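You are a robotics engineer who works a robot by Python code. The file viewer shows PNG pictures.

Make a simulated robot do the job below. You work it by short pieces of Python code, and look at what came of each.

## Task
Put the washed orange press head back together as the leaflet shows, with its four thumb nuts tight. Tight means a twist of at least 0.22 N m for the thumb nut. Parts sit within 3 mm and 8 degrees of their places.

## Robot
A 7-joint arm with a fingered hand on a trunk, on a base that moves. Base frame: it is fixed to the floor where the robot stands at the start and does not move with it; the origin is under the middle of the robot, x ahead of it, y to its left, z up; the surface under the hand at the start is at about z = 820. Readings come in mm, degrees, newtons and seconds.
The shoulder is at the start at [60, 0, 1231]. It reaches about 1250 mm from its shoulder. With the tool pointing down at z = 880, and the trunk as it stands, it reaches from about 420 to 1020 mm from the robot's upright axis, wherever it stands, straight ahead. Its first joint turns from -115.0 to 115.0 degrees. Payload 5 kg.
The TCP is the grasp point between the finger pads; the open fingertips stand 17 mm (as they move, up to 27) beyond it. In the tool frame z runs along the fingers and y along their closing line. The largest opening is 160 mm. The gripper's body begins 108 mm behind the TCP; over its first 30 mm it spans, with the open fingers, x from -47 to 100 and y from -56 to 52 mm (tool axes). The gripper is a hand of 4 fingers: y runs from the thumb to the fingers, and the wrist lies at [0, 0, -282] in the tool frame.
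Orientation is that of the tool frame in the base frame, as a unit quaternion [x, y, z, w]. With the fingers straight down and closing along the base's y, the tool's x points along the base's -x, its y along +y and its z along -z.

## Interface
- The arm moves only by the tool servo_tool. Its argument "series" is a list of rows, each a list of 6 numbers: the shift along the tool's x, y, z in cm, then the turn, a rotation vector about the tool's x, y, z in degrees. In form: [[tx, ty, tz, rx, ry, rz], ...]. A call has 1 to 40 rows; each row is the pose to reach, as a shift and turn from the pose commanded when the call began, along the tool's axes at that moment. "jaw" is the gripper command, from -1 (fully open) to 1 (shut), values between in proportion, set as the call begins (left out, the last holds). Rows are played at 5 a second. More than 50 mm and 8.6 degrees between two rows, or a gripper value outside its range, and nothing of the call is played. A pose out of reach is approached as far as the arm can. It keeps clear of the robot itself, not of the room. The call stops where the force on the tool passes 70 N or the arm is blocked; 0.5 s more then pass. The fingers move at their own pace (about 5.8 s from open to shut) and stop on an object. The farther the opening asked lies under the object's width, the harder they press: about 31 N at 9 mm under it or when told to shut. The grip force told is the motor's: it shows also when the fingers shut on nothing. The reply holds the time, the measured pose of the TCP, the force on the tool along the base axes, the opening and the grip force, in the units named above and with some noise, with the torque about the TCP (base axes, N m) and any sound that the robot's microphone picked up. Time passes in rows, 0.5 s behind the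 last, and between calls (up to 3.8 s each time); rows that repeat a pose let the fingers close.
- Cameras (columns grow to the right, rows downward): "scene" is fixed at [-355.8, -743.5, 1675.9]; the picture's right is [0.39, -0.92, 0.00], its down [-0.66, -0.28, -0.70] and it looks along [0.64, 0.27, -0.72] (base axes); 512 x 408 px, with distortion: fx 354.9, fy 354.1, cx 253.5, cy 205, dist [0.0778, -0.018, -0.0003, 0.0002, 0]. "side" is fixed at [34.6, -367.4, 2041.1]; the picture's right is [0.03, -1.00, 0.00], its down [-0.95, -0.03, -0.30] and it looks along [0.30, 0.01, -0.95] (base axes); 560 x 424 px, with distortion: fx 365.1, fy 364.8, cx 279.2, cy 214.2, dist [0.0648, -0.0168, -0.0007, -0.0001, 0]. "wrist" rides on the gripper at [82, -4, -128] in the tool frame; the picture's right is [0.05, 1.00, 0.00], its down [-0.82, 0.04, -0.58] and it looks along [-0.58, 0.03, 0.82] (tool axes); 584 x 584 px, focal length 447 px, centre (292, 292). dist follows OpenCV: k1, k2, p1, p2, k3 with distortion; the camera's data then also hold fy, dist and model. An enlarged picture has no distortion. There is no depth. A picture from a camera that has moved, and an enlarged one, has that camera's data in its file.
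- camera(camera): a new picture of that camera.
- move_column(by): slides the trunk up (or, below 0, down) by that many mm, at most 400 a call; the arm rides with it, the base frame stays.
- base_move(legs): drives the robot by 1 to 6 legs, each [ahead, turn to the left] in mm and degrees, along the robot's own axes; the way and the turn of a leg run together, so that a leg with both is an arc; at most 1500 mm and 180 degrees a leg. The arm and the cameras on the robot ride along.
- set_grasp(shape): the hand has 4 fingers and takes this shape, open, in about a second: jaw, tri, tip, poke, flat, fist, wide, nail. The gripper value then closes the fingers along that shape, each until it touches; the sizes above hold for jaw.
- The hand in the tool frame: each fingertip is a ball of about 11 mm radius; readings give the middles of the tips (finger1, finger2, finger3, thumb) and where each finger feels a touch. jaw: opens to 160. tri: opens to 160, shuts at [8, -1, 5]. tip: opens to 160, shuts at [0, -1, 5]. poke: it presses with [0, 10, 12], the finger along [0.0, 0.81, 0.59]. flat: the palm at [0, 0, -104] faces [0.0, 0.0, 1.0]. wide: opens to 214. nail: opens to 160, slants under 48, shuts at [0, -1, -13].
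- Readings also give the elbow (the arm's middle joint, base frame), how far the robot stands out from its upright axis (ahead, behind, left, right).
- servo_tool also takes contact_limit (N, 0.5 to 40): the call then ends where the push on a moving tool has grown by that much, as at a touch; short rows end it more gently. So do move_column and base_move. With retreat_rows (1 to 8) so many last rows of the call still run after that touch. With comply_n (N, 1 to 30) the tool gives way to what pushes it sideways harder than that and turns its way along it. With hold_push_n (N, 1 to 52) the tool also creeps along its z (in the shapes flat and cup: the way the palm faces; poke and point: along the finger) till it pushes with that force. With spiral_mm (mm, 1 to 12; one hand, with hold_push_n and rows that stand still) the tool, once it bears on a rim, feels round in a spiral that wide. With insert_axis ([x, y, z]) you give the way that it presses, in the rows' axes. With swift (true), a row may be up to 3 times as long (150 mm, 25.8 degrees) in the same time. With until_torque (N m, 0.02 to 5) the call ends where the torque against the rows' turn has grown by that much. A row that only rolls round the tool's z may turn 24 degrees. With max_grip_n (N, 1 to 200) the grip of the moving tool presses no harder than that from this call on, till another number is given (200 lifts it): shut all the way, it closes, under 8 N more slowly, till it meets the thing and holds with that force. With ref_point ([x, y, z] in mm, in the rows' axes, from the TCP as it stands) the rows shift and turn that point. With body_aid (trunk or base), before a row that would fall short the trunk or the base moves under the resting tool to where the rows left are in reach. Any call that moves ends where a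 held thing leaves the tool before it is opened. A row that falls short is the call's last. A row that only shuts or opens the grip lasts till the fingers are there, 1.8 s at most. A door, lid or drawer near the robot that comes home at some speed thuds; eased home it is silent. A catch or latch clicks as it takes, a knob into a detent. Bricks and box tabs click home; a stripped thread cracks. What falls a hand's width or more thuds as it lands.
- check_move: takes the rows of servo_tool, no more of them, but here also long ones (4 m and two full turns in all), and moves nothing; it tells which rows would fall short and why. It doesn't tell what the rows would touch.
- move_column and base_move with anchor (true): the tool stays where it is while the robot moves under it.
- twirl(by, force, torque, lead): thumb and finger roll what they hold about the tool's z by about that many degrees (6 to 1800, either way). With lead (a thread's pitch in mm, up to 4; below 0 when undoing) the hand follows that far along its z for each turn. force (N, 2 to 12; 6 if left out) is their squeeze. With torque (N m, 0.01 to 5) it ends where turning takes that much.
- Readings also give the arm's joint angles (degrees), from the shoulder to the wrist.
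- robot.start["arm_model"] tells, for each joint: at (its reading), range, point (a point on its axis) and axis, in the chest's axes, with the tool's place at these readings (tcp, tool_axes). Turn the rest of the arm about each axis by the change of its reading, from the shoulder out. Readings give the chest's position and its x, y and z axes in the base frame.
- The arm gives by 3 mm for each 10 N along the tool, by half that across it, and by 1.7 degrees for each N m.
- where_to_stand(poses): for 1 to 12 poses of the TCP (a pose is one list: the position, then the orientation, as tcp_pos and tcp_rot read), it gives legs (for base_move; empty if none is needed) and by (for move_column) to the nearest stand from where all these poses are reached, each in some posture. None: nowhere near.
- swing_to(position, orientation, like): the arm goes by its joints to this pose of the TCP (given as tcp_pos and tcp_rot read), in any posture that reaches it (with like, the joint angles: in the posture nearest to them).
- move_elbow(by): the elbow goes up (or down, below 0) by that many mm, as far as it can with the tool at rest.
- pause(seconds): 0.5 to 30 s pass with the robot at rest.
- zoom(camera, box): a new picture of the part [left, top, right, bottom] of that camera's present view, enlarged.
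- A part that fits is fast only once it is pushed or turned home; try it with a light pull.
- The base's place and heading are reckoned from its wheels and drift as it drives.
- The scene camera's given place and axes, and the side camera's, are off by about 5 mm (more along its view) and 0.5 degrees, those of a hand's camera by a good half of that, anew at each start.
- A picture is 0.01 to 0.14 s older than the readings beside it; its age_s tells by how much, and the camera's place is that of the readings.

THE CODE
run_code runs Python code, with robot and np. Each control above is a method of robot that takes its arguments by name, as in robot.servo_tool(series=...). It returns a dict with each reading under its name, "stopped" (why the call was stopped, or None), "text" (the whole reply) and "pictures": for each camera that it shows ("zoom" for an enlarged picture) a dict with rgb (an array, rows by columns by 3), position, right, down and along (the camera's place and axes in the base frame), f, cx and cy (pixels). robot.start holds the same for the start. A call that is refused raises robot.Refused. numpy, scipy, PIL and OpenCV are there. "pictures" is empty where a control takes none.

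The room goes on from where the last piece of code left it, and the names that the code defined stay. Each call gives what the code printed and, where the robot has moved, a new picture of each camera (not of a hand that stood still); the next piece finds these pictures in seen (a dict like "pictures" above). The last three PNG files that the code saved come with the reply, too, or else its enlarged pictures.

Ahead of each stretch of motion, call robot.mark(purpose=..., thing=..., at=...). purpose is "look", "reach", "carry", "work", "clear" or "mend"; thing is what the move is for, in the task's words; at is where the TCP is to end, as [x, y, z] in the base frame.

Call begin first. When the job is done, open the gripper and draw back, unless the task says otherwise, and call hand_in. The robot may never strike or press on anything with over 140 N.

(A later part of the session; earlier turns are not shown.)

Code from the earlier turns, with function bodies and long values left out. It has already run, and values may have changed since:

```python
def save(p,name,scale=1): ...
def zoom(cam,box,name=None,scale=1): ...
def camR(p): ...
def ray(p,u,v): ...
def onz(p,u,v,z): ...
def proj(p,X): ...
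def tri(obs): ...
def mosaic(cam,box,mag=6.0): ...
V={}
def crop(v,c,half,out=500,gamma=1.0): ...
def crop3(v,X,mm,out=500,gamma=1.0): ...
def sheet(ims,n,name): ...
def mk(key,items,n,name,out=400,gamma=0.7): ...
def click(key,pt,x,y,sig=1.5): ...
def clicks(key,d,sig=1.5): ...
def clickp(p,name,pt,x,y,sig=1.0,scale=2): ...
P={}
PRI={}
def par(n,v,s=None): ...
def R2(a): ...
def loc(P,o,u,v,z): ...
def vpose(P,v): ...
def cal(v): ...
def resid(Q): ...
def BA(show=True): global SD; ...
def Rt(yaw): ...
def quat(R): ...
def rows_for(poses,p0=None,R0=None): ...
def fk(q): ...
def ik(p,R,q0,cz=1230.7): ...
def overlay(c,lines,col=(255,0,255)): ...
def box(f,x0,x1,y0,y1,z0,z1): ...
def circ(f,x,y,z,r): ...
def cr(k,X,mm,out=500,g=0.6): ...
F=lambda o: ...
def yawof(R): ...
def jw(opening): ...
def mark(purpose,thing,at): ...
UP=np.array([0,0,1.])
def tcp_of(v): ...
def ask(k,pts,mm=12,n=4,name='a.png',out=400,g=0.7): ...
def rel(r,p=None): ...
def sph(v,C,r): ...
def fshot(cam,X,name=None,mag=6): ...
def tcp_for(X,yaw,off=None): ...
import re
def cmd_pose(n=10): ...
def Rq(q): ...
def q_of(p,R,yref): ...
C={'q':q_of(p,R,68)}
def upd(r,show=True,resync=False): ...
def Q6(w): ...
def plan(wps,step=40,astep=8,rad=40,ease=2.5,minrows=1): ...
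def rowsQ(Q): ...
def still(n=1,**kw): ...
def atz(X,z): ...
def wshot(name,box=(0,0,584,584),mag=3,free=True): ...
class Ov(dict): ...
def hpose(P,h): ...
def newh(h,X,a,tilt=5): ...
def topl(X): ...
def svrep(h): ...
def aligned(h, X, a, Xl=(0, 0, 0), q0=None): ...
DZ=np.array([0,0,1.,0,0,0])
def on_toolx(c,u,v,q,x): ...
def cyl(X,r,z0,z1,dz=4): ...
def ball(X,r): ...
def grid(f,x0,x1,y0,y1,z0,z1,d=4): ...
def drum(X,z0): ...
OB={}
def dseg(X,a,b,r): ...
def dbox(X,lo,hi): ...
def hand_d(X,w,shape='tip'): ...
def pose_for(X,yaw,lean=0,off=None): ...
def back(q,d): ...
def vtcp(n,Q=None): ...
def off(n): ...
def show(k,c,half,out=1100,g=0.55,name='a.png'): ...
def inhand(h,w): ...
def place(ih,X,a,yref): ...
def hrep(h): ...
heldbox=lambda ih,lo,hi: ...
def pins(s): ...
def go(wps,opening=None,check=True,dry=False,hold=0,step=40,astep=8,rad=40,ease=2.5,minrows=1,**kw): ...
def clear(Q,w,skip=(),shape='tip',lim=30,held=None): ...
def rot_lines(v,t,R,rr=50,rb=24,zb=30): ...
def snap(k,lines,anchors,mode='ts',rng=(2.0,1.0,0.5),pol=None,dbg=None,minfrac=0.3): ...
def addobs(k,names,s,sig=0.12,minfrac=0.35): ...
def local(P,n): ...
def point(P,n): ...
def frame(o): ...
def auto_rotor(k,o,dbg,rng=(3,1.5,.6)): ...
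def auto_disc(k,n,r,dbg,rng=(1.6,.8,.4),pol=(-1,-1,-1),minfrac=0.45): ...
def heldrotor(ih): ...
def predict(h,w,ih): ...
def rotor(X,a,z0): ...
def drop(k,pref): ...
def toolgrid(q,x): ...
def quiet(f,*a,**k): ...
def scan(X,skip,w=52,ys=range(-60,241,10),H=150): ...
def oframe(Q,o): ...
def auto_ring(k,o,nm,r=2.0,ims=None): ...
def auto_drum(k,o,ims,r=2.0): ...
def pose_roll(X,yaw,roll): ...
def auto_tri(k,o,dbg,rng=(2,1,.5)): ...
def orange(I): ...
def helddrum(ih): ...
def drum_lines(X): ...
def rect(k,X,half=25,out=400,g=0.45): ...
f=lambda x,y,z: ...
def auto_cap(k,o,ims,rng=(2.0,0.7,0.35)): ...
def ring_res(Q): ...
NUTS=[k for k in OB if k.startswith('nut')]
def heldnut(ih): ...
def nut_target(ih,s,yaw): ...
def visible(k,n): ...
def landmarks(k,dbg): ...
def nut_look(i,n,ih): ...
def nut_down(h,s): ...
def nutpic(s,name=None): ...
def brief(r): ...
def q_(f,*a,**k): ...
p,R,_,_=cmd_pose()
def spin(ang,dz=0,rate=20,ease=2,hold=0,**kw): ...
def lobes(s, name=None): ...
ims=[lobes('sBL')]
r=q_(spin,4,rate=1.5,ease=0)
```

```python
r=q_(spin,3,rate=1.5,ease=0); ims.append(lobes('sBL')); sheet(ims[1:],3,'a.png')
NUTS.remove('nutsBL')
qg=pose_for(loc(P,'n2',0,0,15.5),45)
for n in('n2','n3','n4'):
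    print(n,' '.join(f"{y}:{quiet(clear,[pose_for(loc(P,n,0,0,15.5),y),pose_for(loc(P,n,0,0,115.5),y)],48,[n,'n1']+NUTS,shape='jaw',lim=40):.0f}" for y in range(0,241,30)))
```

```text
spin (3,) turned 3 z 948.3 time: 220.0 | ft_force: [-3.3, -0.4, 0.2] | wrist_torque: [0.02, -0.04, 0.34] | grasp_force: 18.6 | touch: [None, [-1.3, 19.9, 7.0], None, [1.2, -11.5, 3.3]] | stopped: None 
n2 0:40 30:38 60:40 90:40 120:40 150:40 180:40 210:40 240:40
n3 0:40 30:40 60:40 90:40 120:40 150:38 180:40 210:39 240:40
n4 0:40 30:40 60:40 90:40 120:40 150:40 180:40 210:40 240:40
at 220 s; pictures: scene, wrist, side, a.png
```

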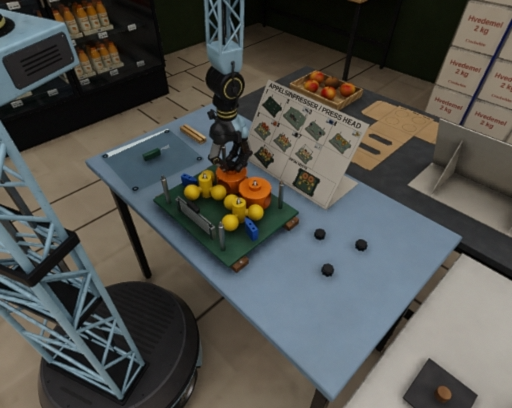

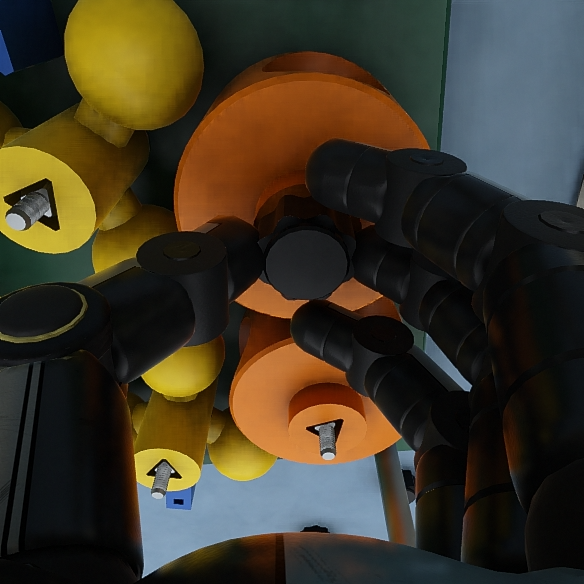

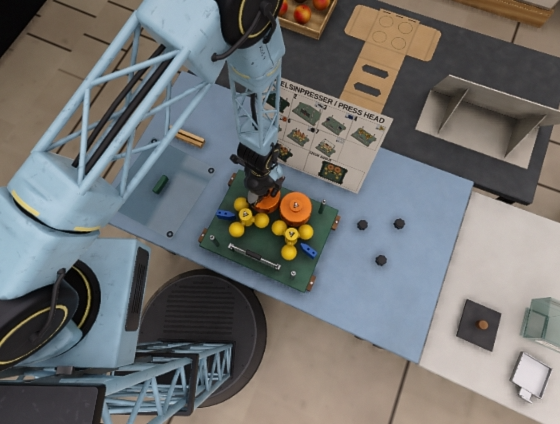

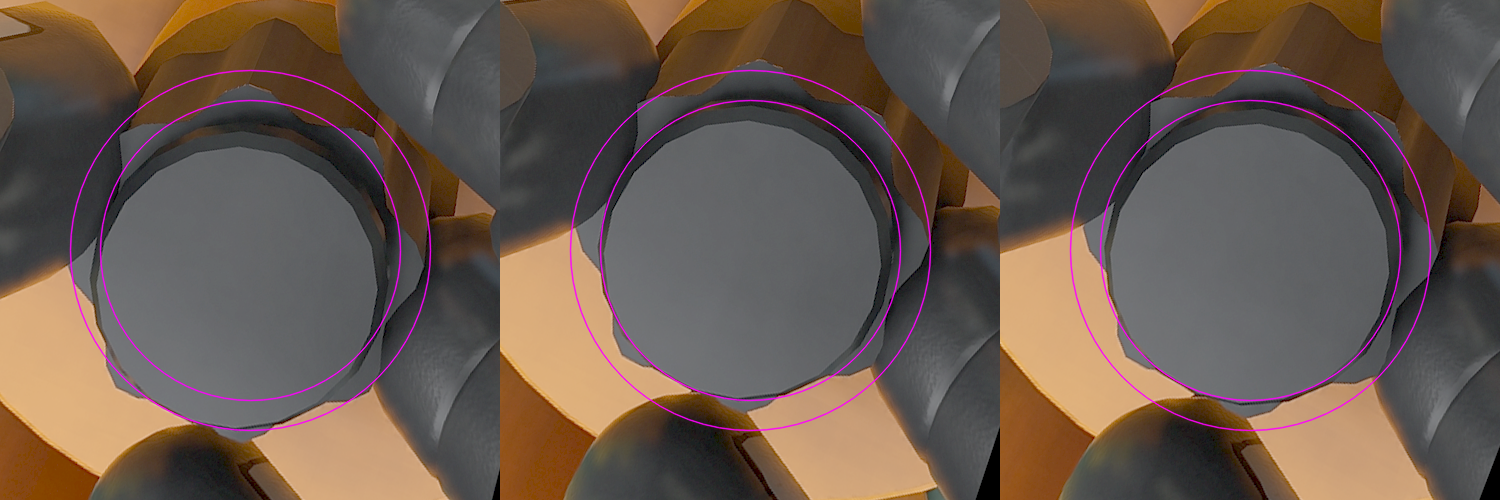

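```python
OB.pop('n1')
def to_nut(i,n,prev,s_prev,name,yaw=135):
    qg=pose_for(loc(P,n,0,0,15.5),yaw)-np.array([-0.8,-0.8,0,0,.1,.1]); q0=C['q'].copy()
    wp=[np.r_[atz(q0,P['zt']+200),q0[3:]],np.r_[atz(qg,P['zt']+190),qg[3:]],qg+DZ*30]
    Q=go(wp,dry=True,rad=[25,45]); m=clear(Q,50,[s_prev,'nut'+s_prev]+NUTS,shape='jaw'); assert m>3
    mark('clear',prev,wp[0][:3]); q_(still,1,jaw=jw(44),max_grip_n=200)
    mark('reach',name,qg[:3]); go(wp,rad=[25,45],step=35,opening=48)
    wshot(f'w{i}',(200,90,395,285),3); ims=[]; auto_cap(f'w{i}',n,ims); sheet(ims,1,'a.png'); BA(False); print(off(f'w{i}'))
to_nut(30,'n2','first thumb nut','sBL','second thumb nut')
```

```text
17 every row is in reach
clearance: [(('oL', 'finger'), (16.0, 0.0)), (('n2', 'thumb'), (18.3, 16.0)), (('n2', 'finger'), (18.4, 16.0)), (('oL', 'thumb'), (19.4, 0.0)), (('postBR', 'side'), (20.7, 8.75)), (('oL', 'side'), (22.4, 0.0)), (('n2', 'side'), (25.7, 16.0)), (('postBR', 'finger'), (29.3, 8.0))]
still (1,) turned 0 z 948.3 time: 221.6 | ft_force: [-1.1, -0.1, 0.3] | wrist_torque: [0.02, -0.01, 0.0] | grasp_force: 0.1 | touch: None | stopped: None 
rows 17
time: 225.5 | tcp_pos: [384.3, -641.5, 866.8] | ft_force: [0.2, 0.7, -0.5] | wrist_torque: [-0.01, 0.01, -0.02] | gripper_width: 49.0 | grasp_force: 0.0 | fingertips: [[30.1, 34.4, 6.3], [-0.3, 35.1, 6.2], [-29.9, 33.6, 6.1], [0.3, -36.9, 3.8]] | joint angles: [76.4, 85.2, 20.3, 74.6, -46.7, 28.7, -76.6] | chest position: [-0.0, 0.8, 1536.9] 
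   cmd [ 385.04 -641.21  868.62  135.     -0.1    -0.1 ] read-cmd [-0.74 -0.29 -1.82 -0.03  0.08  0.36] cam-cmd [-0.37  0.22 -1.69  0.07 -0.13  0.28]
w30 cam-cmd [-0.37  0.22 -1.69  0.07 -0.13  0.28]
  w30 n2 cap inliers 54 shift [0.12 0.32]
rms 0.5226405404097847
[-0.55  0.28 -1.89  0.07 -0.12  0.27]
at 226 s; pictures: scene, wrist, side, a.png
```

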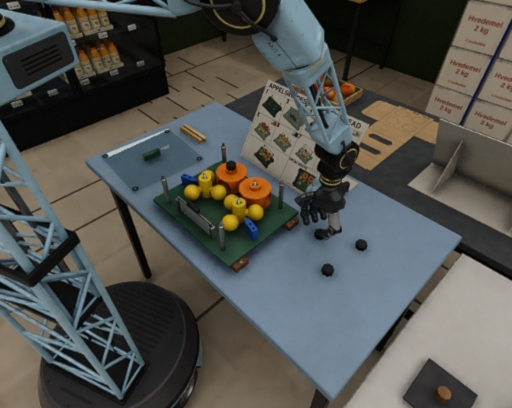

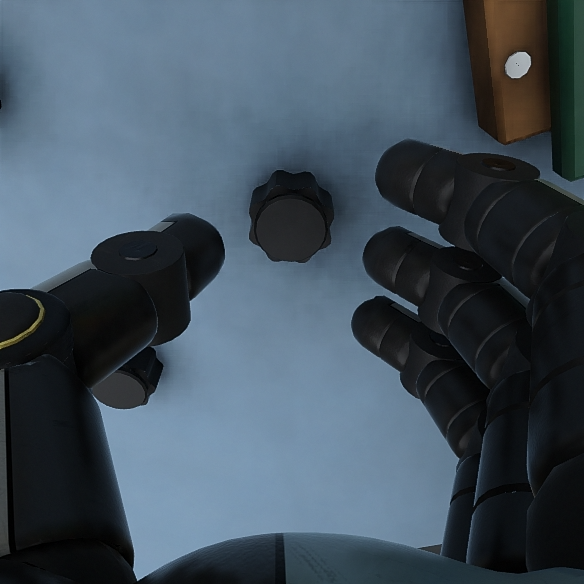

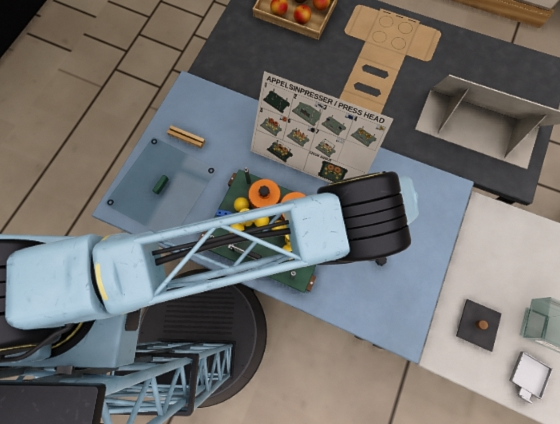

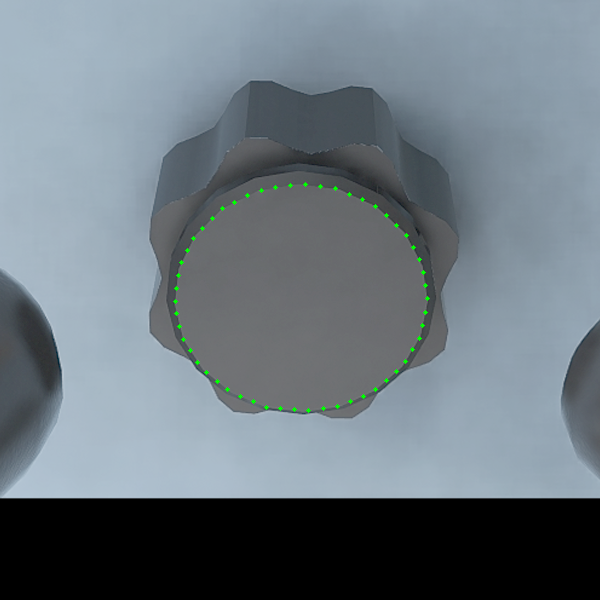

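```python
def grip_nut(i,n,name,yaw=135,dy=1.0):
    qg=pose_for(loc(P,n,0,0,15),yaw,off=[0,dy,5])-off(f'w{i-1}')
    mark('reach',name,qg[:3])
    go([qg+DZ*18,qg-DZ*4],opening=43,step=4.5,rad=5,ease=0,contact_limit=3)
    still(1,jaw=jw(20),max_grip_n=9)
    w,h=f'w{i}',f'h{i}'; wshot(w,(200,150,395,345),3)
    newh(h,loc(P,n,0,0,0),P[n+'.a']); PRI[h+'.a']=(P[n+'.a'],1); ims=[]
    auto_cap(w,f'{h}:{n}',[]); BA(False); auto_cap(w,f'{h}:{n}',ims); BA(False); hrep(h); ih=inhand(h,w); print(ih[0],'top in tool',ih[0]+ih[1]@[0,0,20])
    X=loc(P,n,0,0,15); sheet(ims+[cr(fshot('scene',X),X,50,600,0.45)],2,'a.png'); return ih
ih=grip_nut(31,'n2','second thumb nut')
```

```text
rows 8
time: 227.9 | tcp_pos: [383.2, -643.9, 838.3] | ft_force: [-0.5, -0.7, 0.4] | wrist_torque: [-0.04, 0.04, -0.02] | gripper_width: 42.6 | grasp_force: 0.0 | fingertips: [[30.7, 31.1, 5.7], [0.4, 31.1, 6.2], [-29.7, 30.3, 5.8], [0.1, -34.1, 4.8]] | touch: [-, -, -, [0.7, -37.7, 19.6]] | joint angles: [76.5, 88.6, 20.7, 70.8, -46.4, 28.9, -78.3] | chest position: [-0.0, 0.7, 1536.9] | stopped in row 8: the force on the tool changed by as much as was asked; the commanded pose now lies on the row's line, as far along as the tool got 
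   cmd [ 384.07 -643.3   839.16  134.91    0.05   -0.09] read-cmd [-0.87 -0.6  -0.86  0.17  0.12 -0.1 ] cam-cmd [ 0.57 -1.62 -0.95  0.07  0.02  0.02]
   on line [ 384.   -643.4   839.15  134.93    0.12   -0.27]
time: 229.0 | tcp_pos: [384.7, -642.2, 838.7] | ft_force: [0.2, 0.0, 0.7] | mean force: [-0.12, -0.35, 0.91] | wrist_torque: [0.0, -0.02, -0.03] | gripper_width: 29.3 | grasp_force: 8.8 | fingertips: [[29.9, 22.3, 4.8], [0.3, 26.0, 5.7], [-30.1, 21.9, 4.8], [-0.1, -25.2, 3.6]] | touch: [-, [-1.0, 17.7, 6.0], -, [-0.2, -13.6, 3.1]] | joint angles: [76.5, 88.6, 20.8, 70.8, -46.4, 28.9, -78.3] | chest position: [-0.1, 0.6, 1536.9] 
   cmd [ 384.   -643.4   839.15  134.93    0.12   -0.27] read-cmd [ 0.7   1.2  -0.45  0.15  0.05  0.08] cam-cmd [ 0.96 -0.47 -0.67  0.01 -0.01  0.09]
w31 cam-cmd [ 0.96 -0.47 -0.67  0.01 -0.01  0.09]
  w31 h31:n2 cap inliers 48 shift [1.87 0.64]
rms 0.5226473580460671
  w31 h31:n2 cap inliers 49 shift [-0. -0.]
rms 0.5226512513439838
h31 at [ 384.88 -641.85  818.99] plate [282.85 146.76   0.79] a 22.00±1.00 tilt [-1.89  2.11] ± [0.31 0.32]
[ 1.5   1.29 19.5 ] top in tool [ 1.43  2.35 -0.47]
at 229 s; pictures: scene, wrist, side, a.png
```

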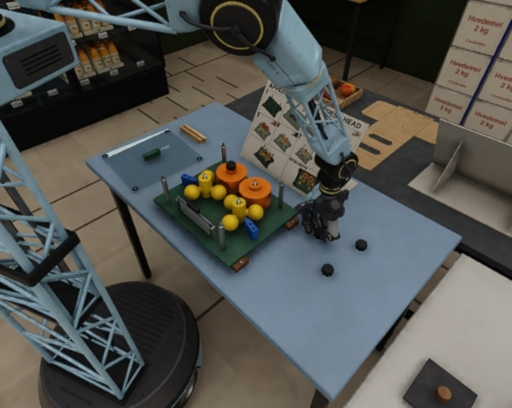

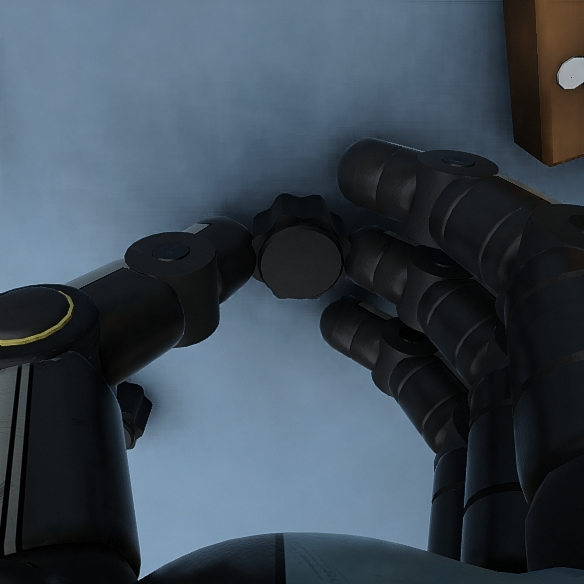

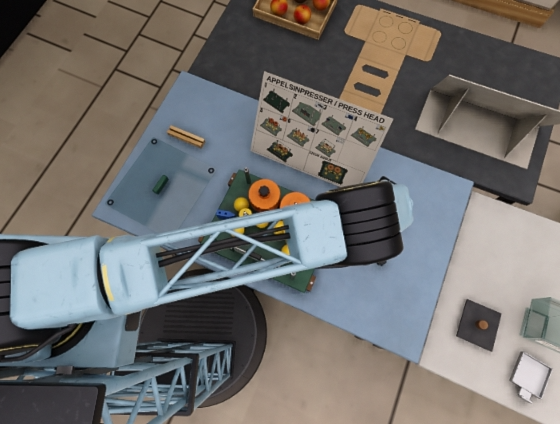

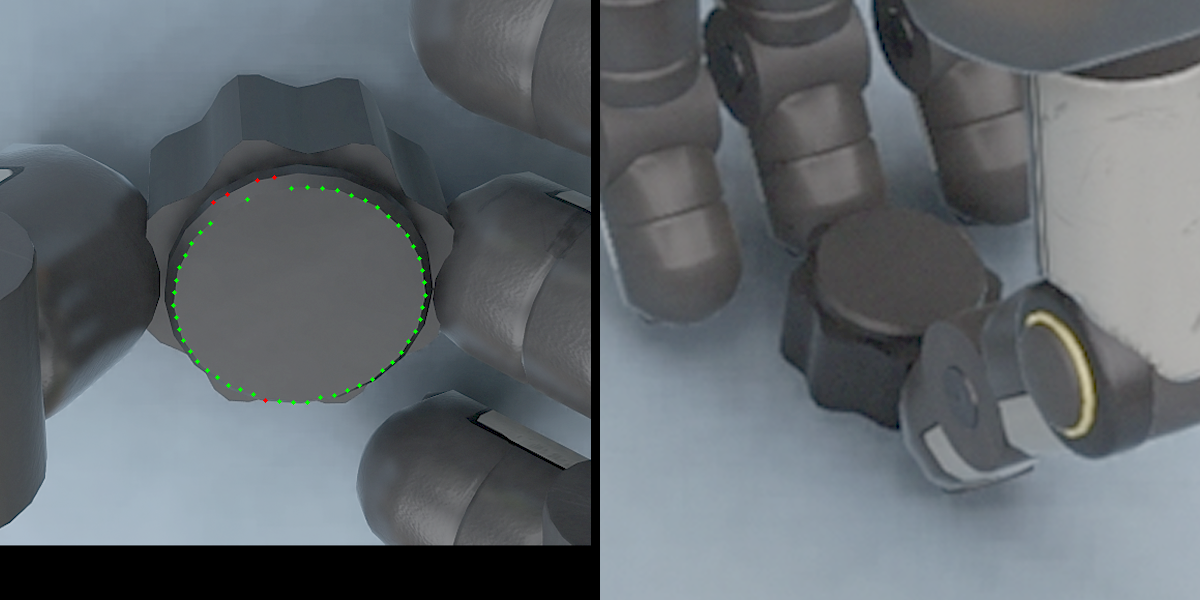

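```python
def carry_nut(i,n,s,name,ih,yaw=205):
    qf=nut_target(ih,s,yaw)-np.array([0,-0.8,-0.7,0,.1,.1]); q0=C['q'].copy()
    wp=[q0+DZ*178,qf+DZ*52,qf+DZ*8]
    Q=go(wp,dry=True,rad=[45,20]); m=clear(Q,32,[n]+NUTS,held=heldnut(ih),shape='jaw',lim=22); assert m>5
    mark('carry',name,qf[:3]); go(wp,step=32,rad=[45,20]); nut_look(i,n,ih); print('stud',topl(point(P,s+'.top'))); return qf
qf=carry_nut(32,'n2','sBR','second thumb nut',ih)
```

```text
16 every row is in reach
clearance: [(('sBR', 'held'), (9.0, 15.0)), (('sBR', 'finger'), (20.4, 15.0)), (('sBR', 'thumb'), (20.7, 15.0))]
rows 17
time: 232.9 | tcp_pos: [414.0, -409.8, 973.2] | ft_force: [0.0, 0.6, -0.5] | wrist_torque: [0.01, -0.01, 0.0] | gripper_width: 22.6 | grasp_force: 8.9 | fingertips: [[29.3, 16.8, 5.2], [-0.3, 25.8, 5.8], [-30.1, 16.9, 4.8], [0.1, -25.0, 4.2]] | touch: [-, [-0.3, 17.6, 7.4], -, [-0.1, -14.3, 5.2]] | joint angles: [69.5, 68.7, 22.6, 109.6, -72.4, 21.7, -103.3] | chest position: [-0.0, 0.8, 1536.9] 
   cmd [ 414.59 -409.15  972.96  204.97    2.74    1.  ] read-cmd [-0.59 -0.65  0.24 -0.02  0.36  0.39] cam-cmd [ 1.04 -0.42  0.82 -0.13  0.33  0.17]
w32 cam-cmd [ 1.04 -0.42  0.82 -0.13  0.33  0.17]
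  w32 h32:n2 cap inliers 48 shift [-0.16 -0.7 ]
  w32 postBR frac 1.00 shift [-0.43  0.08] scale 0.992 
rms 0.5220523104769025
h32 at [ 413.17 -407.67  952.86] plate [ 55.03  85.49 134.72] a 91.91±1.00 tilt [0.36 0.05] ± [0.33 0.3 ]
off [ 0.9  -0.19  0.68 -0.13  0.34  0.17] in hand [ 1.49  1.31 20.88]
stud [ 56.1   85.04 126.65]
at 233 s; pictures: scene, wrist, side, a.png, b.png
```

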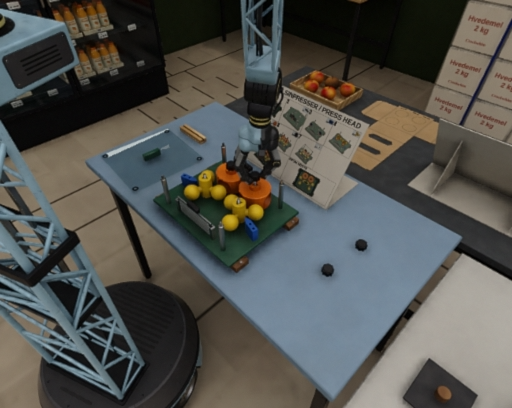

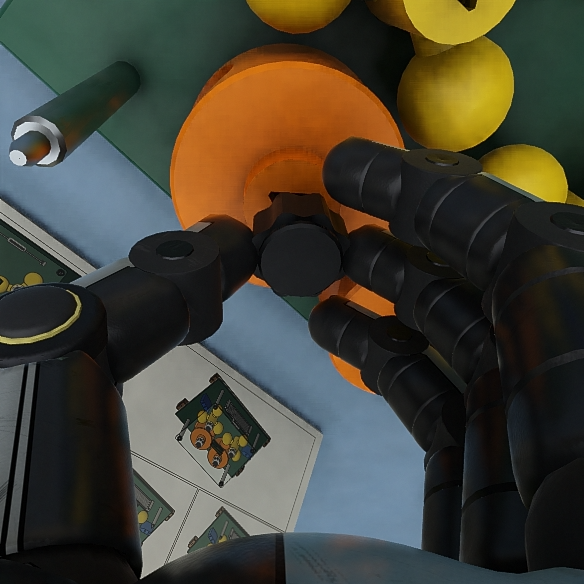

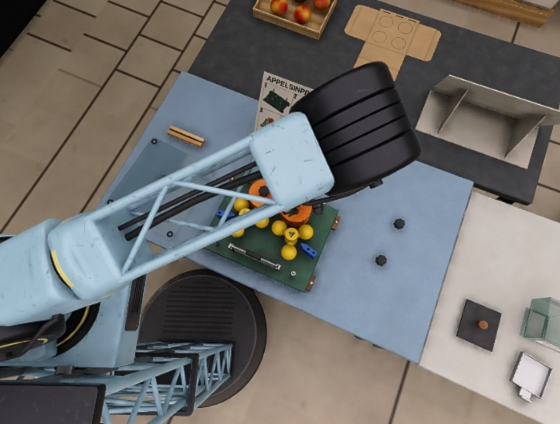

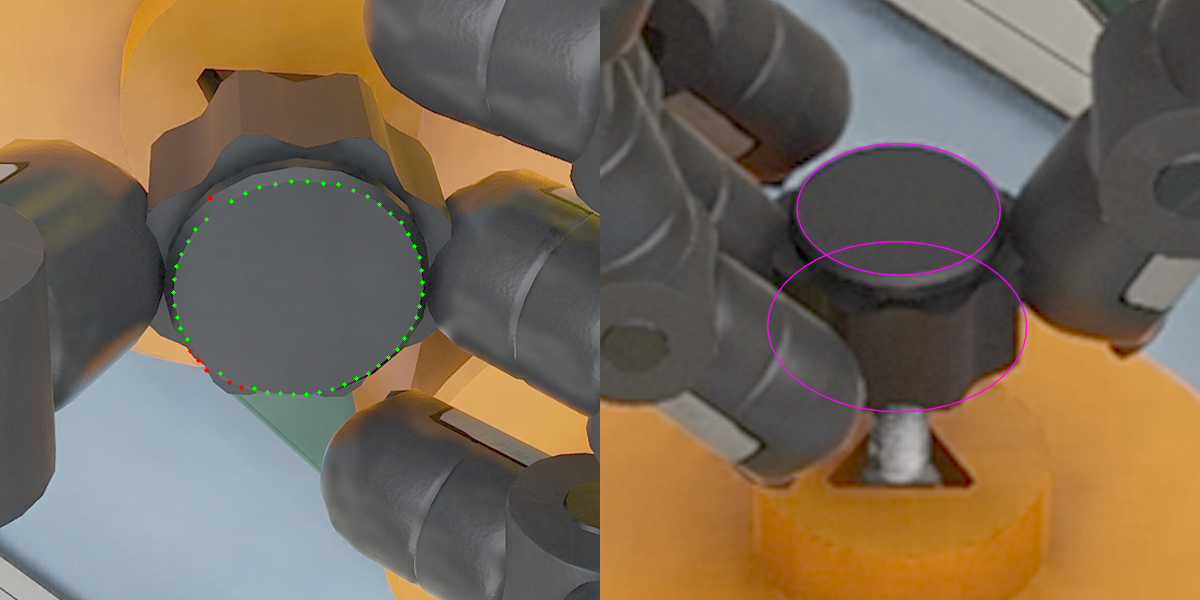

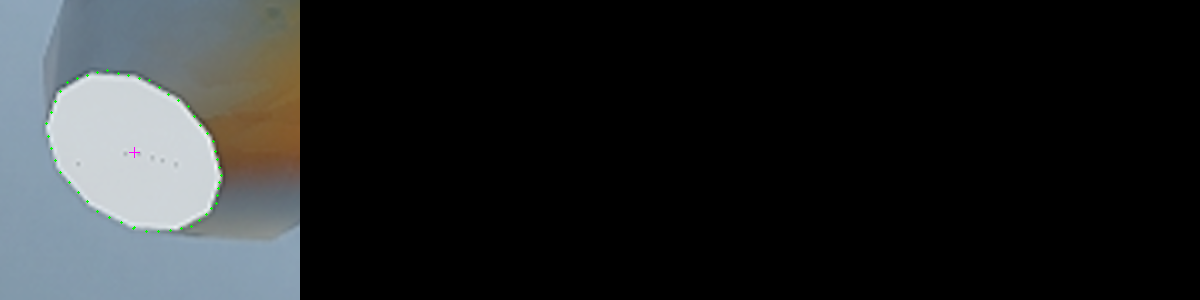

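```python
mark('carry','second thumb nut',(qf-DZ*10)[:3])
qf=nut_down('h32','sBR'); ih=inhand('h32','w32')
nut_look(33,'n2',ih)
```

```text
correction [-0.82 -0.79 -8.07]
rows 9
time: 235.3 | tcp_pos: [415.4, -410.0, 956.1] | ft_force: [1.2, -1.1, -0.4] | wrist_torque: [-0.05, 0.03, -0.01] | gripper_width: 22.5 | grasp_force: 9.4 | fingertips: [[29.3, 16.8, 5.2], [-0.3, 25.8, 5.8], [-30.1, 16.9, 4.8], [0.1, -25.0, 4.2]] | touch: [-, [-0.3, 17.8, 7.1], -, [0.2, -13.8, 5.1]] | joint angles: [68.6, 70.4, 21.4, 108.3, -73.5, 20.6, -102.3] | chest position: [1.3, -0.8, 1537.7] | stopped in row 9: the force on the tool changed by as much as was asked; the commanded pose now lies on the row's line, as far along as the tool got 
   cmd [ 413.45 -409.81  955.43  204.95    2.82    1.11] read-cmd [ 1.95 -0.19  0.67 -0.11  0.19  0.14] cam-cmd [ 0.42 -1.7   0.49 -0.16  0.26  0.1 ]
   on line [ 413.77 -409.95  955.43  204.97    2.74    1.  ]
sunk 9.457558759339804
w33 cam-cmd [ 0.09 -1.57  0.49 -0.19  0.35  0.21]
  w33 h33:n2 cap inliers 48 shift [-0. -0.]
rms 0.5220685396520157
h33 at [ 411.57 -409.91  935.09] plate [ 57.71  84.84 116.94] a 91.85±1.00 tilt [-0.31 -0.1 ] ± [0.33 0.31]
off [ 0.09 -1.56  0.49 -0.19  0.35  0.21] in hand [ 1.48  1.21 20.93]
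at 235 s; pictures: scene, wrist, side, a.png
```

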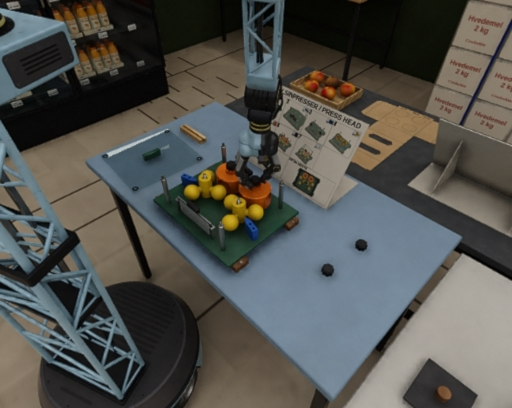

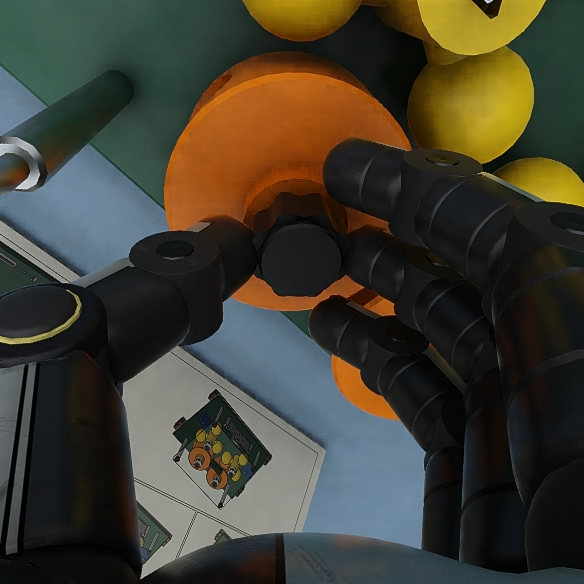

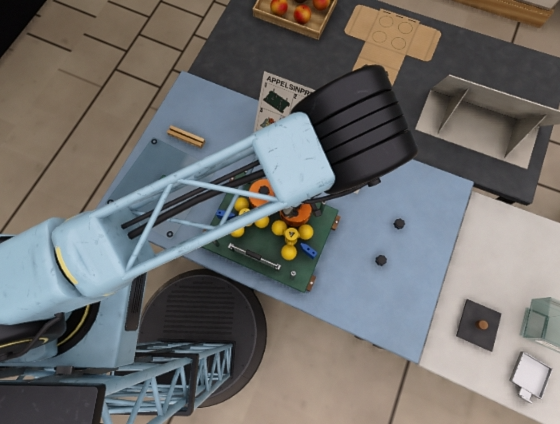

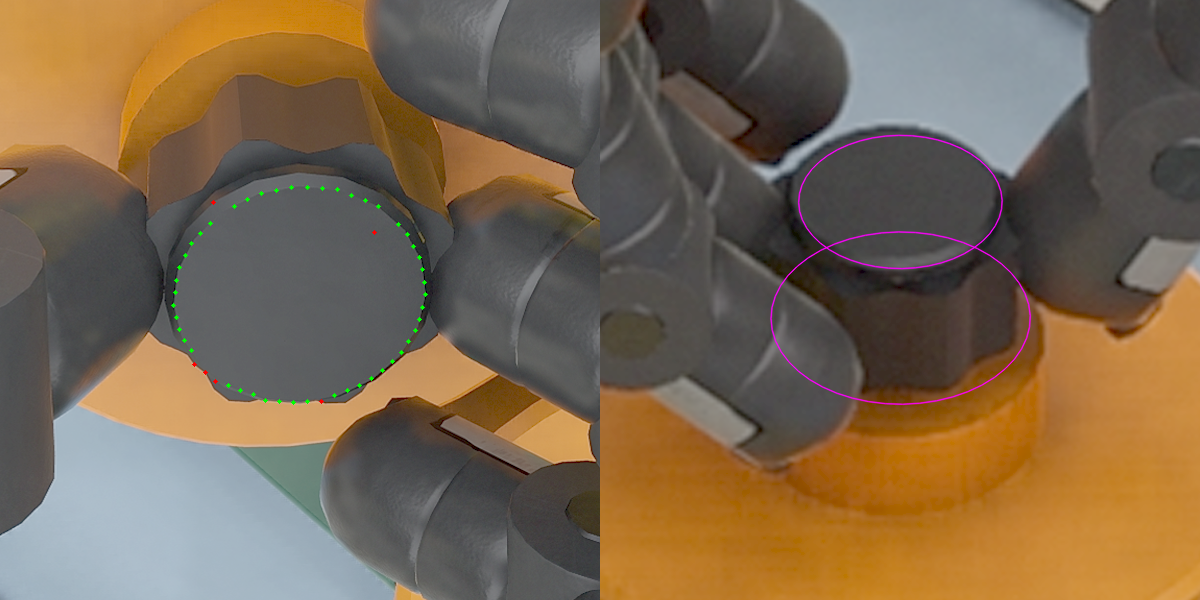

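```python
def start_thread(ih,ang=112):
    q0=C['q'].copy(); R0=Rq(q0); a=ih[0]+ih[1]@[0,0,15]; A=q0[:3]+R0@a; n=int(np.ceil(ang/8)); Q=[]
    for k in range(1,n+1):
        s=k/n; f=np.clip(2*(1-s),0,1); Z=R2(-ang*s)
        p=A+Z@((q0[:3]-A)*[f,f,1])-UP*(min(1,3*s)*0.7+1.25*ang*s/360); Q.append(np.r_[p,q0[3]-ang*s,(Z[:2,:2]@(q0[4:]+.12))*f-.12])
    Q=np.array(Q); rows=rowsQ(Q); assert 'every row is in reach' in robot.check_move(series=rows)['text']
    r=robot.servo_tool(series=rows,until_torque=0.15); C['q']=Q[-1].copy(); return upd(r)
def rewind(ang,dz=0):
    q_(still,1,jaw=jw(42),max_grip_n=200); r=q_(spin,-ang,dz=dz,rate=23,until_torque=0.3); assert not r['stopped']
mark('work','second thumb nut',(C['q']-DZ*7)[:3])
r=q_(start_thread,inhand('h33','w33')); assert not r['stopped']
r=q_(spin,288,dz=1.0,until_torque=0.12)
nutpic('sBR','a.png'); print(r['joint angles'],C['q'])
```

```text
start_thread ((array([ 1.48,  1.21, 20.93]), array([[-0.39,  0.92, -0.  ],
       [ 0.92,  0.39,  0.06],
       [ 0.06,  0.02, -1.  ]])),) turned 112 z 954.3 time: 238.6 | ft_force: [-0.2, -1.1, 2.7] | wrist_torque: [-0.05, -0.03, 0.06] | grasp_force: 8.6 | touch: [None, [-0.4, 16.9, 6.9], None, [-0.1, -14.7, 5.5]] | stopped: None 
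spin (288,) turned 288 z 953.3 time: 242.2 | ft_force: [5.1, -0.5, -0.5] | wrist_torque: [0.01, -0.06, 0.08] | grasp_force: 9.5 | touch: [None, [0.2, 16.5, 6.7], None, [-0.5, -15.2, 4.1]] | stopped: None 
[33.5, 68.9, -17.5, 110.9, 87.4, 16.3, 157.8] [ 411.47 -408.31  953.34 -195.03   -0.12   -0.12]
at 242 s; pictures: scene, wrist, side, a.png
```

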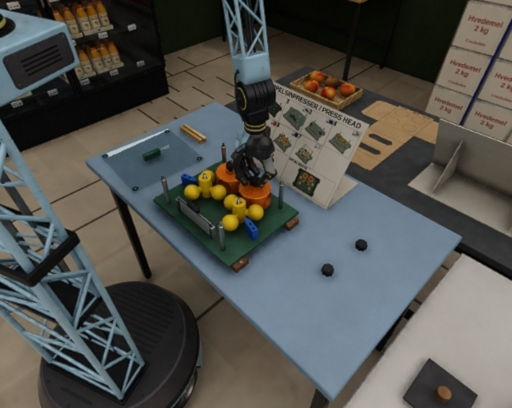

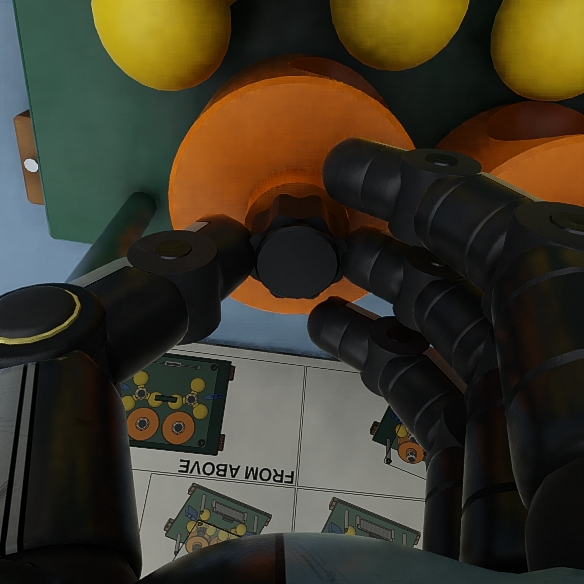

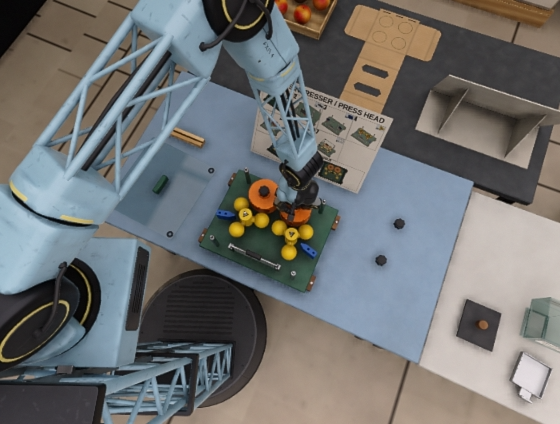

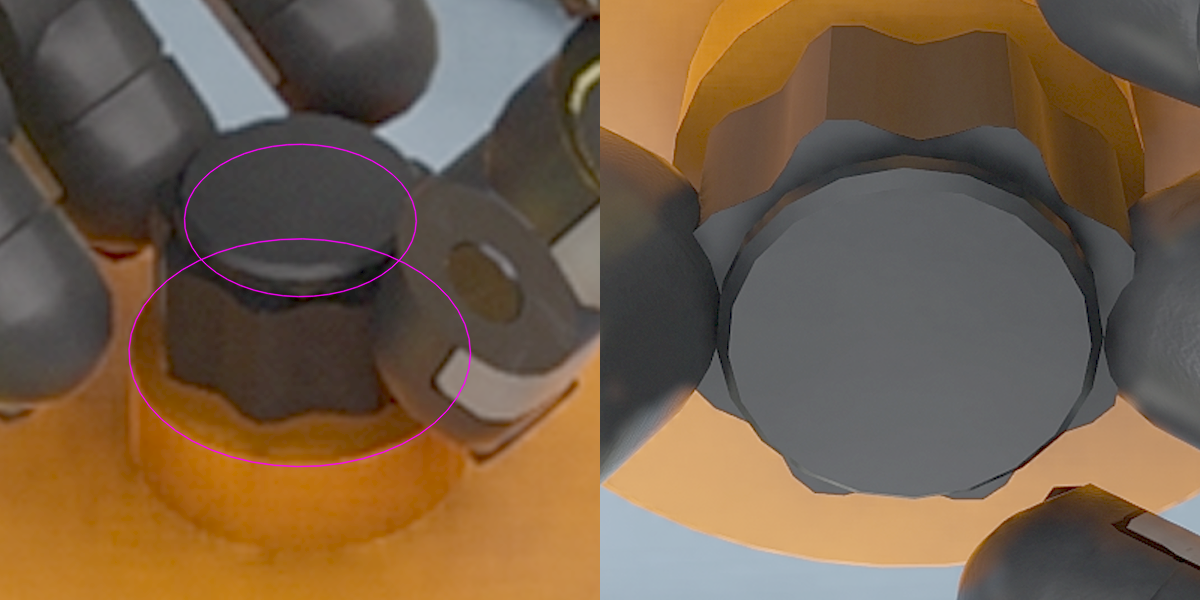

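```python
def spin(ang,dz=0,rate=20,ease=2,hold=0,dxy=(0,0),**kw):
    n=int(np.ceil(abs(ang)/rate))
    while True:
        k=np.arange(n); w=np.minimum(1,np.minimum(k+1,n-k)/ease) if ease else np.ones(n)
        if w.sum()*rate>=abs(ang)-1e-6: break
        n+=1
    q0=C['q'].copy(); d=Rq(q0).T@np.array([dxy[0],dxy[1],0])*[1,1,0]+[0,0,dz]
    s=np.r_[np.cumsum(w)/w.sum(),[1]*hold].clip(0,1); rows=[[float(y*x/10) for y in d]+[0,0,float(ang*x)] for x in s]; assert len(rows)<=40
    c=robot.check_move(series=rows)
    if 'every row is in reach' not in c['text']: raise RuntimeError(c['text'])
    r=robot.servo_tool(series=rows,**kw)
    C['q']=q0+np.r_[Rq(q0)@d,-ang,0,0]
    if r.get('stopped'):
        m=re.search(r'stopped in row (\d+)',r['text']); C['q'][3]=q0[3]-ang*s[int(m.group(1))-1] if m else q0[3]
    upd(r)
    print('   turned %.1f'%(q0[3]-C['q'][3]),r.get("joints allow a turn about the tool's z of")); return r
def rewind(ang,dz=0,dxy=(0,0)):
    q_(still,1,jaw=jw(42),max_grip_n=200)
    try: r=q_(spin,-ang,dz=dz,dxy=dxy,rate=23,until_torque=0.3)
    except robot.Refused as e:
        print('refused',e); r=q_(spin,-ang,dz=dz,rate=23,until_torque=0.3)
    assert not r['stopped']
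mark('work','second thumb nut',(C['q']-DZ*5)[:3])
rewind(400,2,(0.9,0)); q_(still,1,jaw=jw(20),max_grip_n=12)
r=q_(spin,400,dz=1.2,until_torque=0.12); assert not r['stopped']; a=nutpic('sBR')
rewind(400); q_(still,1,jaw=jw(20),max_grip_n=12)
r=q_(spin,400,dz=1.2,until_torque=0.12)
sheet(a+nutpic('sBR'),2,'a.png'); print(r['joint angles'],C['q'])
```

```text
still (1,) turned 0 z 953.3 time: 244.2 | ft_force: [0.1, -1.1, -0.5] | wrist_torque: [0.0, -0.05, 0.0] | grasp_force: 0.0 | touch: None | stopped: None 
spin (-400,) turned -400 z 951.3 time: 248.4 | ft_force: [-0.1, -0.2, -0.1] | wrist_torque: [-0.02, -0.02, 0.02] | grasp_force: 0.1 | touch: None | stopped: None 
still (1,) turned 0 z 951.3 time: 249.7 | ft_force: [1.1, -2.7, 1.5] | wrist_torque: [0.05, 0.01, 0.01] | grasp_force: 12.2 | touch: [None, [-0.3, 17.1, 6.7], None, [1.4, -15.1, 4.0]] | stopped: None 
spin (400,) turned 400 z 950.1 time: 254.4 | ft_force: [-0.9, -3.9, 0.3] | wrist_torque: [0.03, -0.04, 0.02] | grasp_force: 12.8 | touch: [None, [-0.9, 17.8, 6.5], None, [0.5, -15.2, 4.1]] | stopped: None 
still (1,) turned 0 z 950.1 time: 255.9 | ft_force: [-0.4, -0.3, 0.3] | wrist_torque: [-0.04, 0.0, -0.01] | grasp_force: 0.0 | touch: None | stopped: None 
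spin (-400,) turned -400 z 950.1 time: 260.4 | ft_force: [-0.5, 0.4, -0.4] | wrist_torque: [-0.03, 0.02, 0.0] | grasp_force: 0.1 | touch: None | stopped: None 
still (1,) turned 0 z 950.1 time: 261.7 | ft_force: [1.8, -2.4, -0.3] | wrist_torque: [0.04, -0.01, 0.03] | grasp_force: 12.2 | touch: [None, [-1.0, 17.8, 7.0], None, [1.2, -15.6, 4.1]] | stopped: None 
spin (400,) turned 400 z 948.9 time: 266.5 | ft_force: [-2.8, -3.9, 0.6] | wrist_torque: [0.03, -0.01, 0.07] | grasp_force: 11.8 | touch: [None, [-1.0, 17.8, 6.4], None, [1.6, -15.1, 3.8]] | stopped: None 
[31.3, 70.3, -19.8, 110.3, 88.5, 18.5, 158.6] [ 412.38 -408.32  948.94 -195.03   -0.12   -0.12]
at 266 s; pictures: scene, wrist, side, a.png
```

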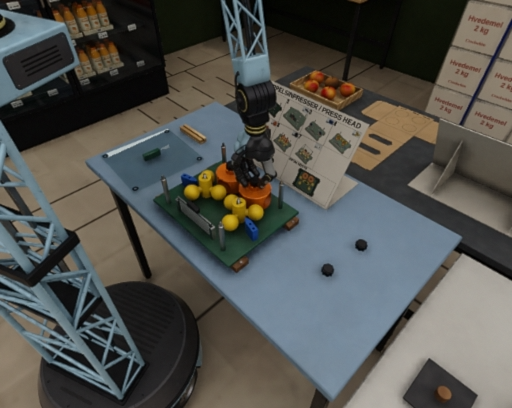

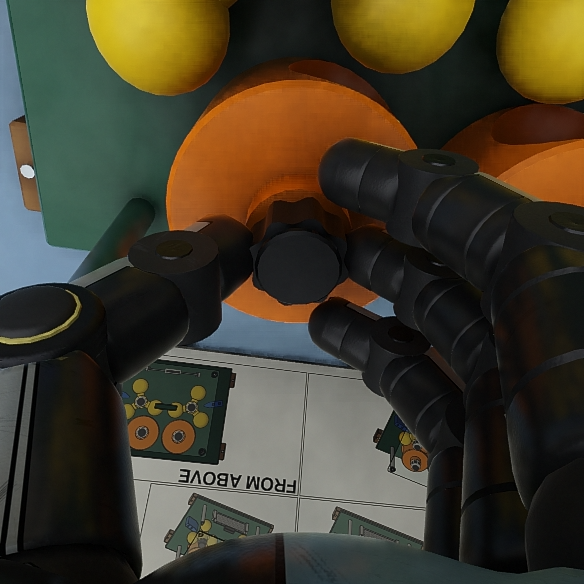

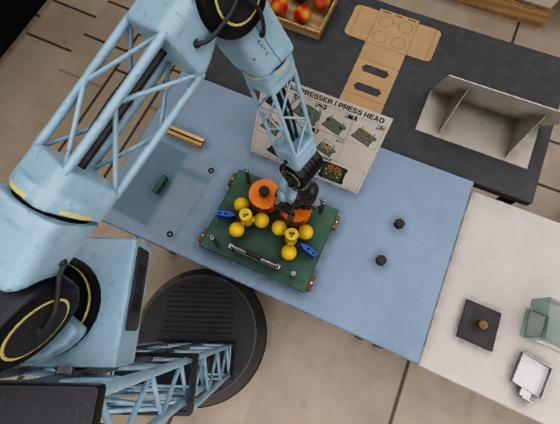

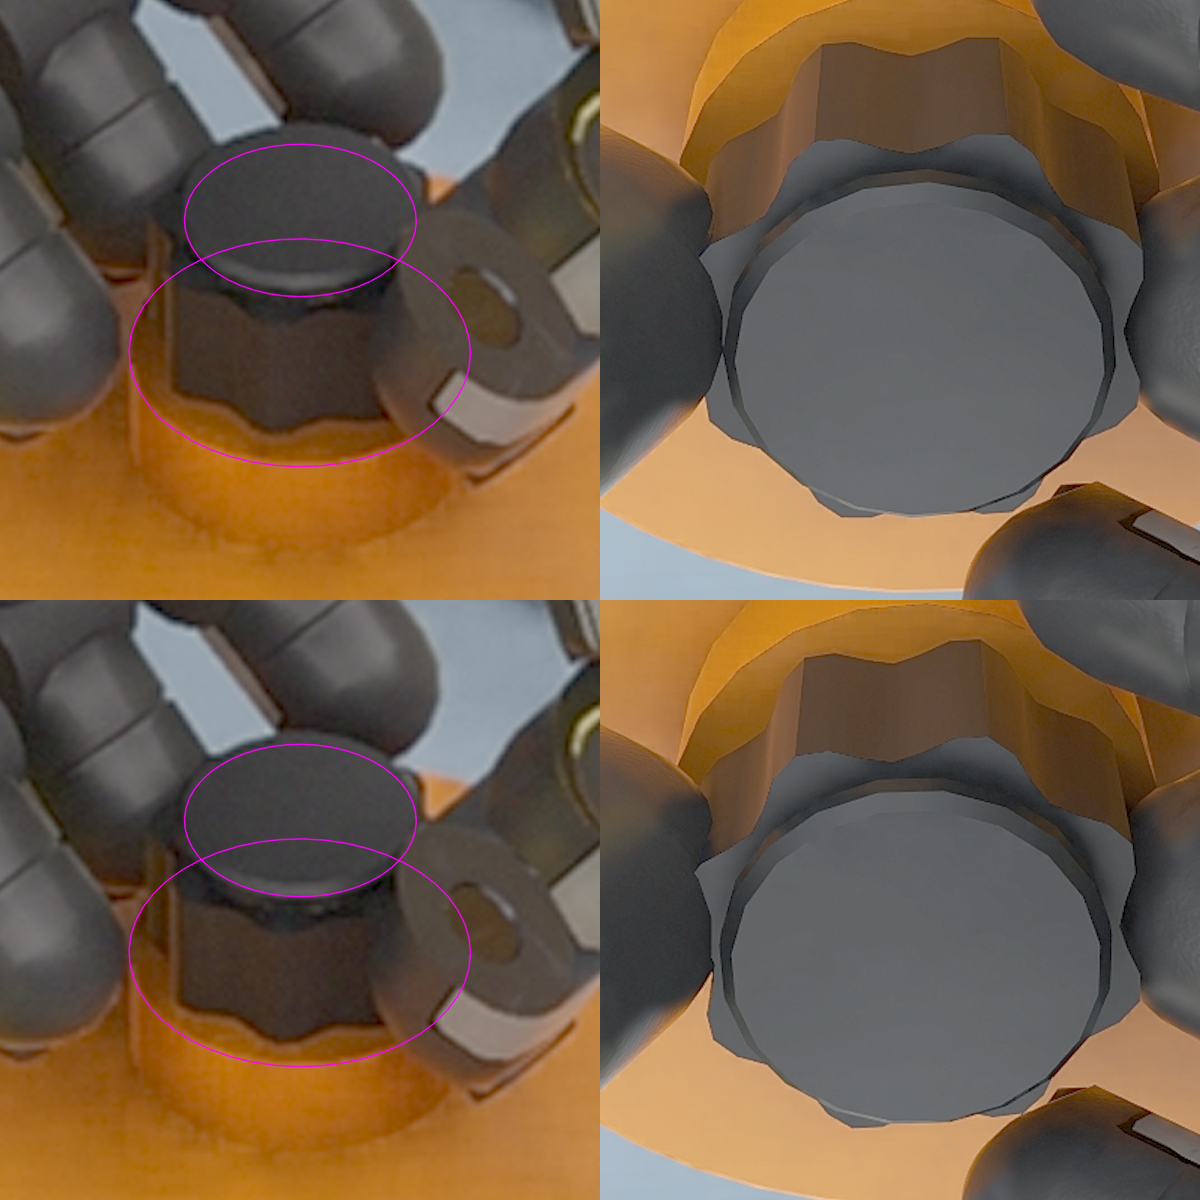

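```python
rewind(400,0,(-0.3,0)); q_(still,1,jaw=jw(16),max_grip_n=20)
r=q_(spin,220,dz=0.5,rate=16,until_torque=0.12)
if not r['stopped']: r=q_(spin,180,dz=0.4,rate=4.6,ease=0,until_torque=0.2)
nutpic('sBR','a.png'); print(r['joint angles'],C['q'])
```

```text
still (1,) turned 0 z 948.9 time: 268.2 | ft_force: [0.1, -0.3, 0.0] | wrist_torque: [0.01, -0.01, -0.02] | grasp_force: 0.1 | touch: None | stopped: None 
spin (-400,) turned -400 z 948.9 time: 272.7 | ft_force: [0.4, -0.2, -0.2] | wrist_torque: [0.04, -0.01, -0.02] | grasp_force: 0.0 | touch: None | stopped: None 
still (1,) turned 0 z 948.9 time: 274.1 | ft_force: [1.6, -5.1, 0.1] | wrist_torque: [0.08, 0.06, 0.05] | grasp_force: 20.0 | touch: [None, [-2.3, 20.1, 7.0], None, [2.4, -14.7, 3.8]] | stopped: None 
spin (220,) turned 220 z 948.4 time: 277.6 | ft_force: [2.7, 4.8, 0.5] | wrist_torque: [-0.09, 0.01, 0.06] | grasp_force: 18.5 | touch: [None, [-1.5, 20.1, 6.8], None, [1.6, -13.5, 4.8]] | stopped: None 
spin (180,) turned 59 z 948.3 time: 281.4 | ft_force: [2.8, 0.5, 1.7] | wrist_torque: [-0.06, 0.09, 0.2] | grasp_force: 19.9 | touch: [None, [-2.7, 20.2, 6.6], None, [2.3, -14.4, 3.7]] | stopped: stopped in row 14: the torque grew by the amount asked; the commanded pose is now the measured one 
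[38.7, 68.3, -11.1, 110.3, 80.8, 10.2, 39.9] [ 414.52 -407.36  948.29  -73.66   -0.23   -0.2 ]
at 281 s; pictures: scene, wrist, side, a.png
```

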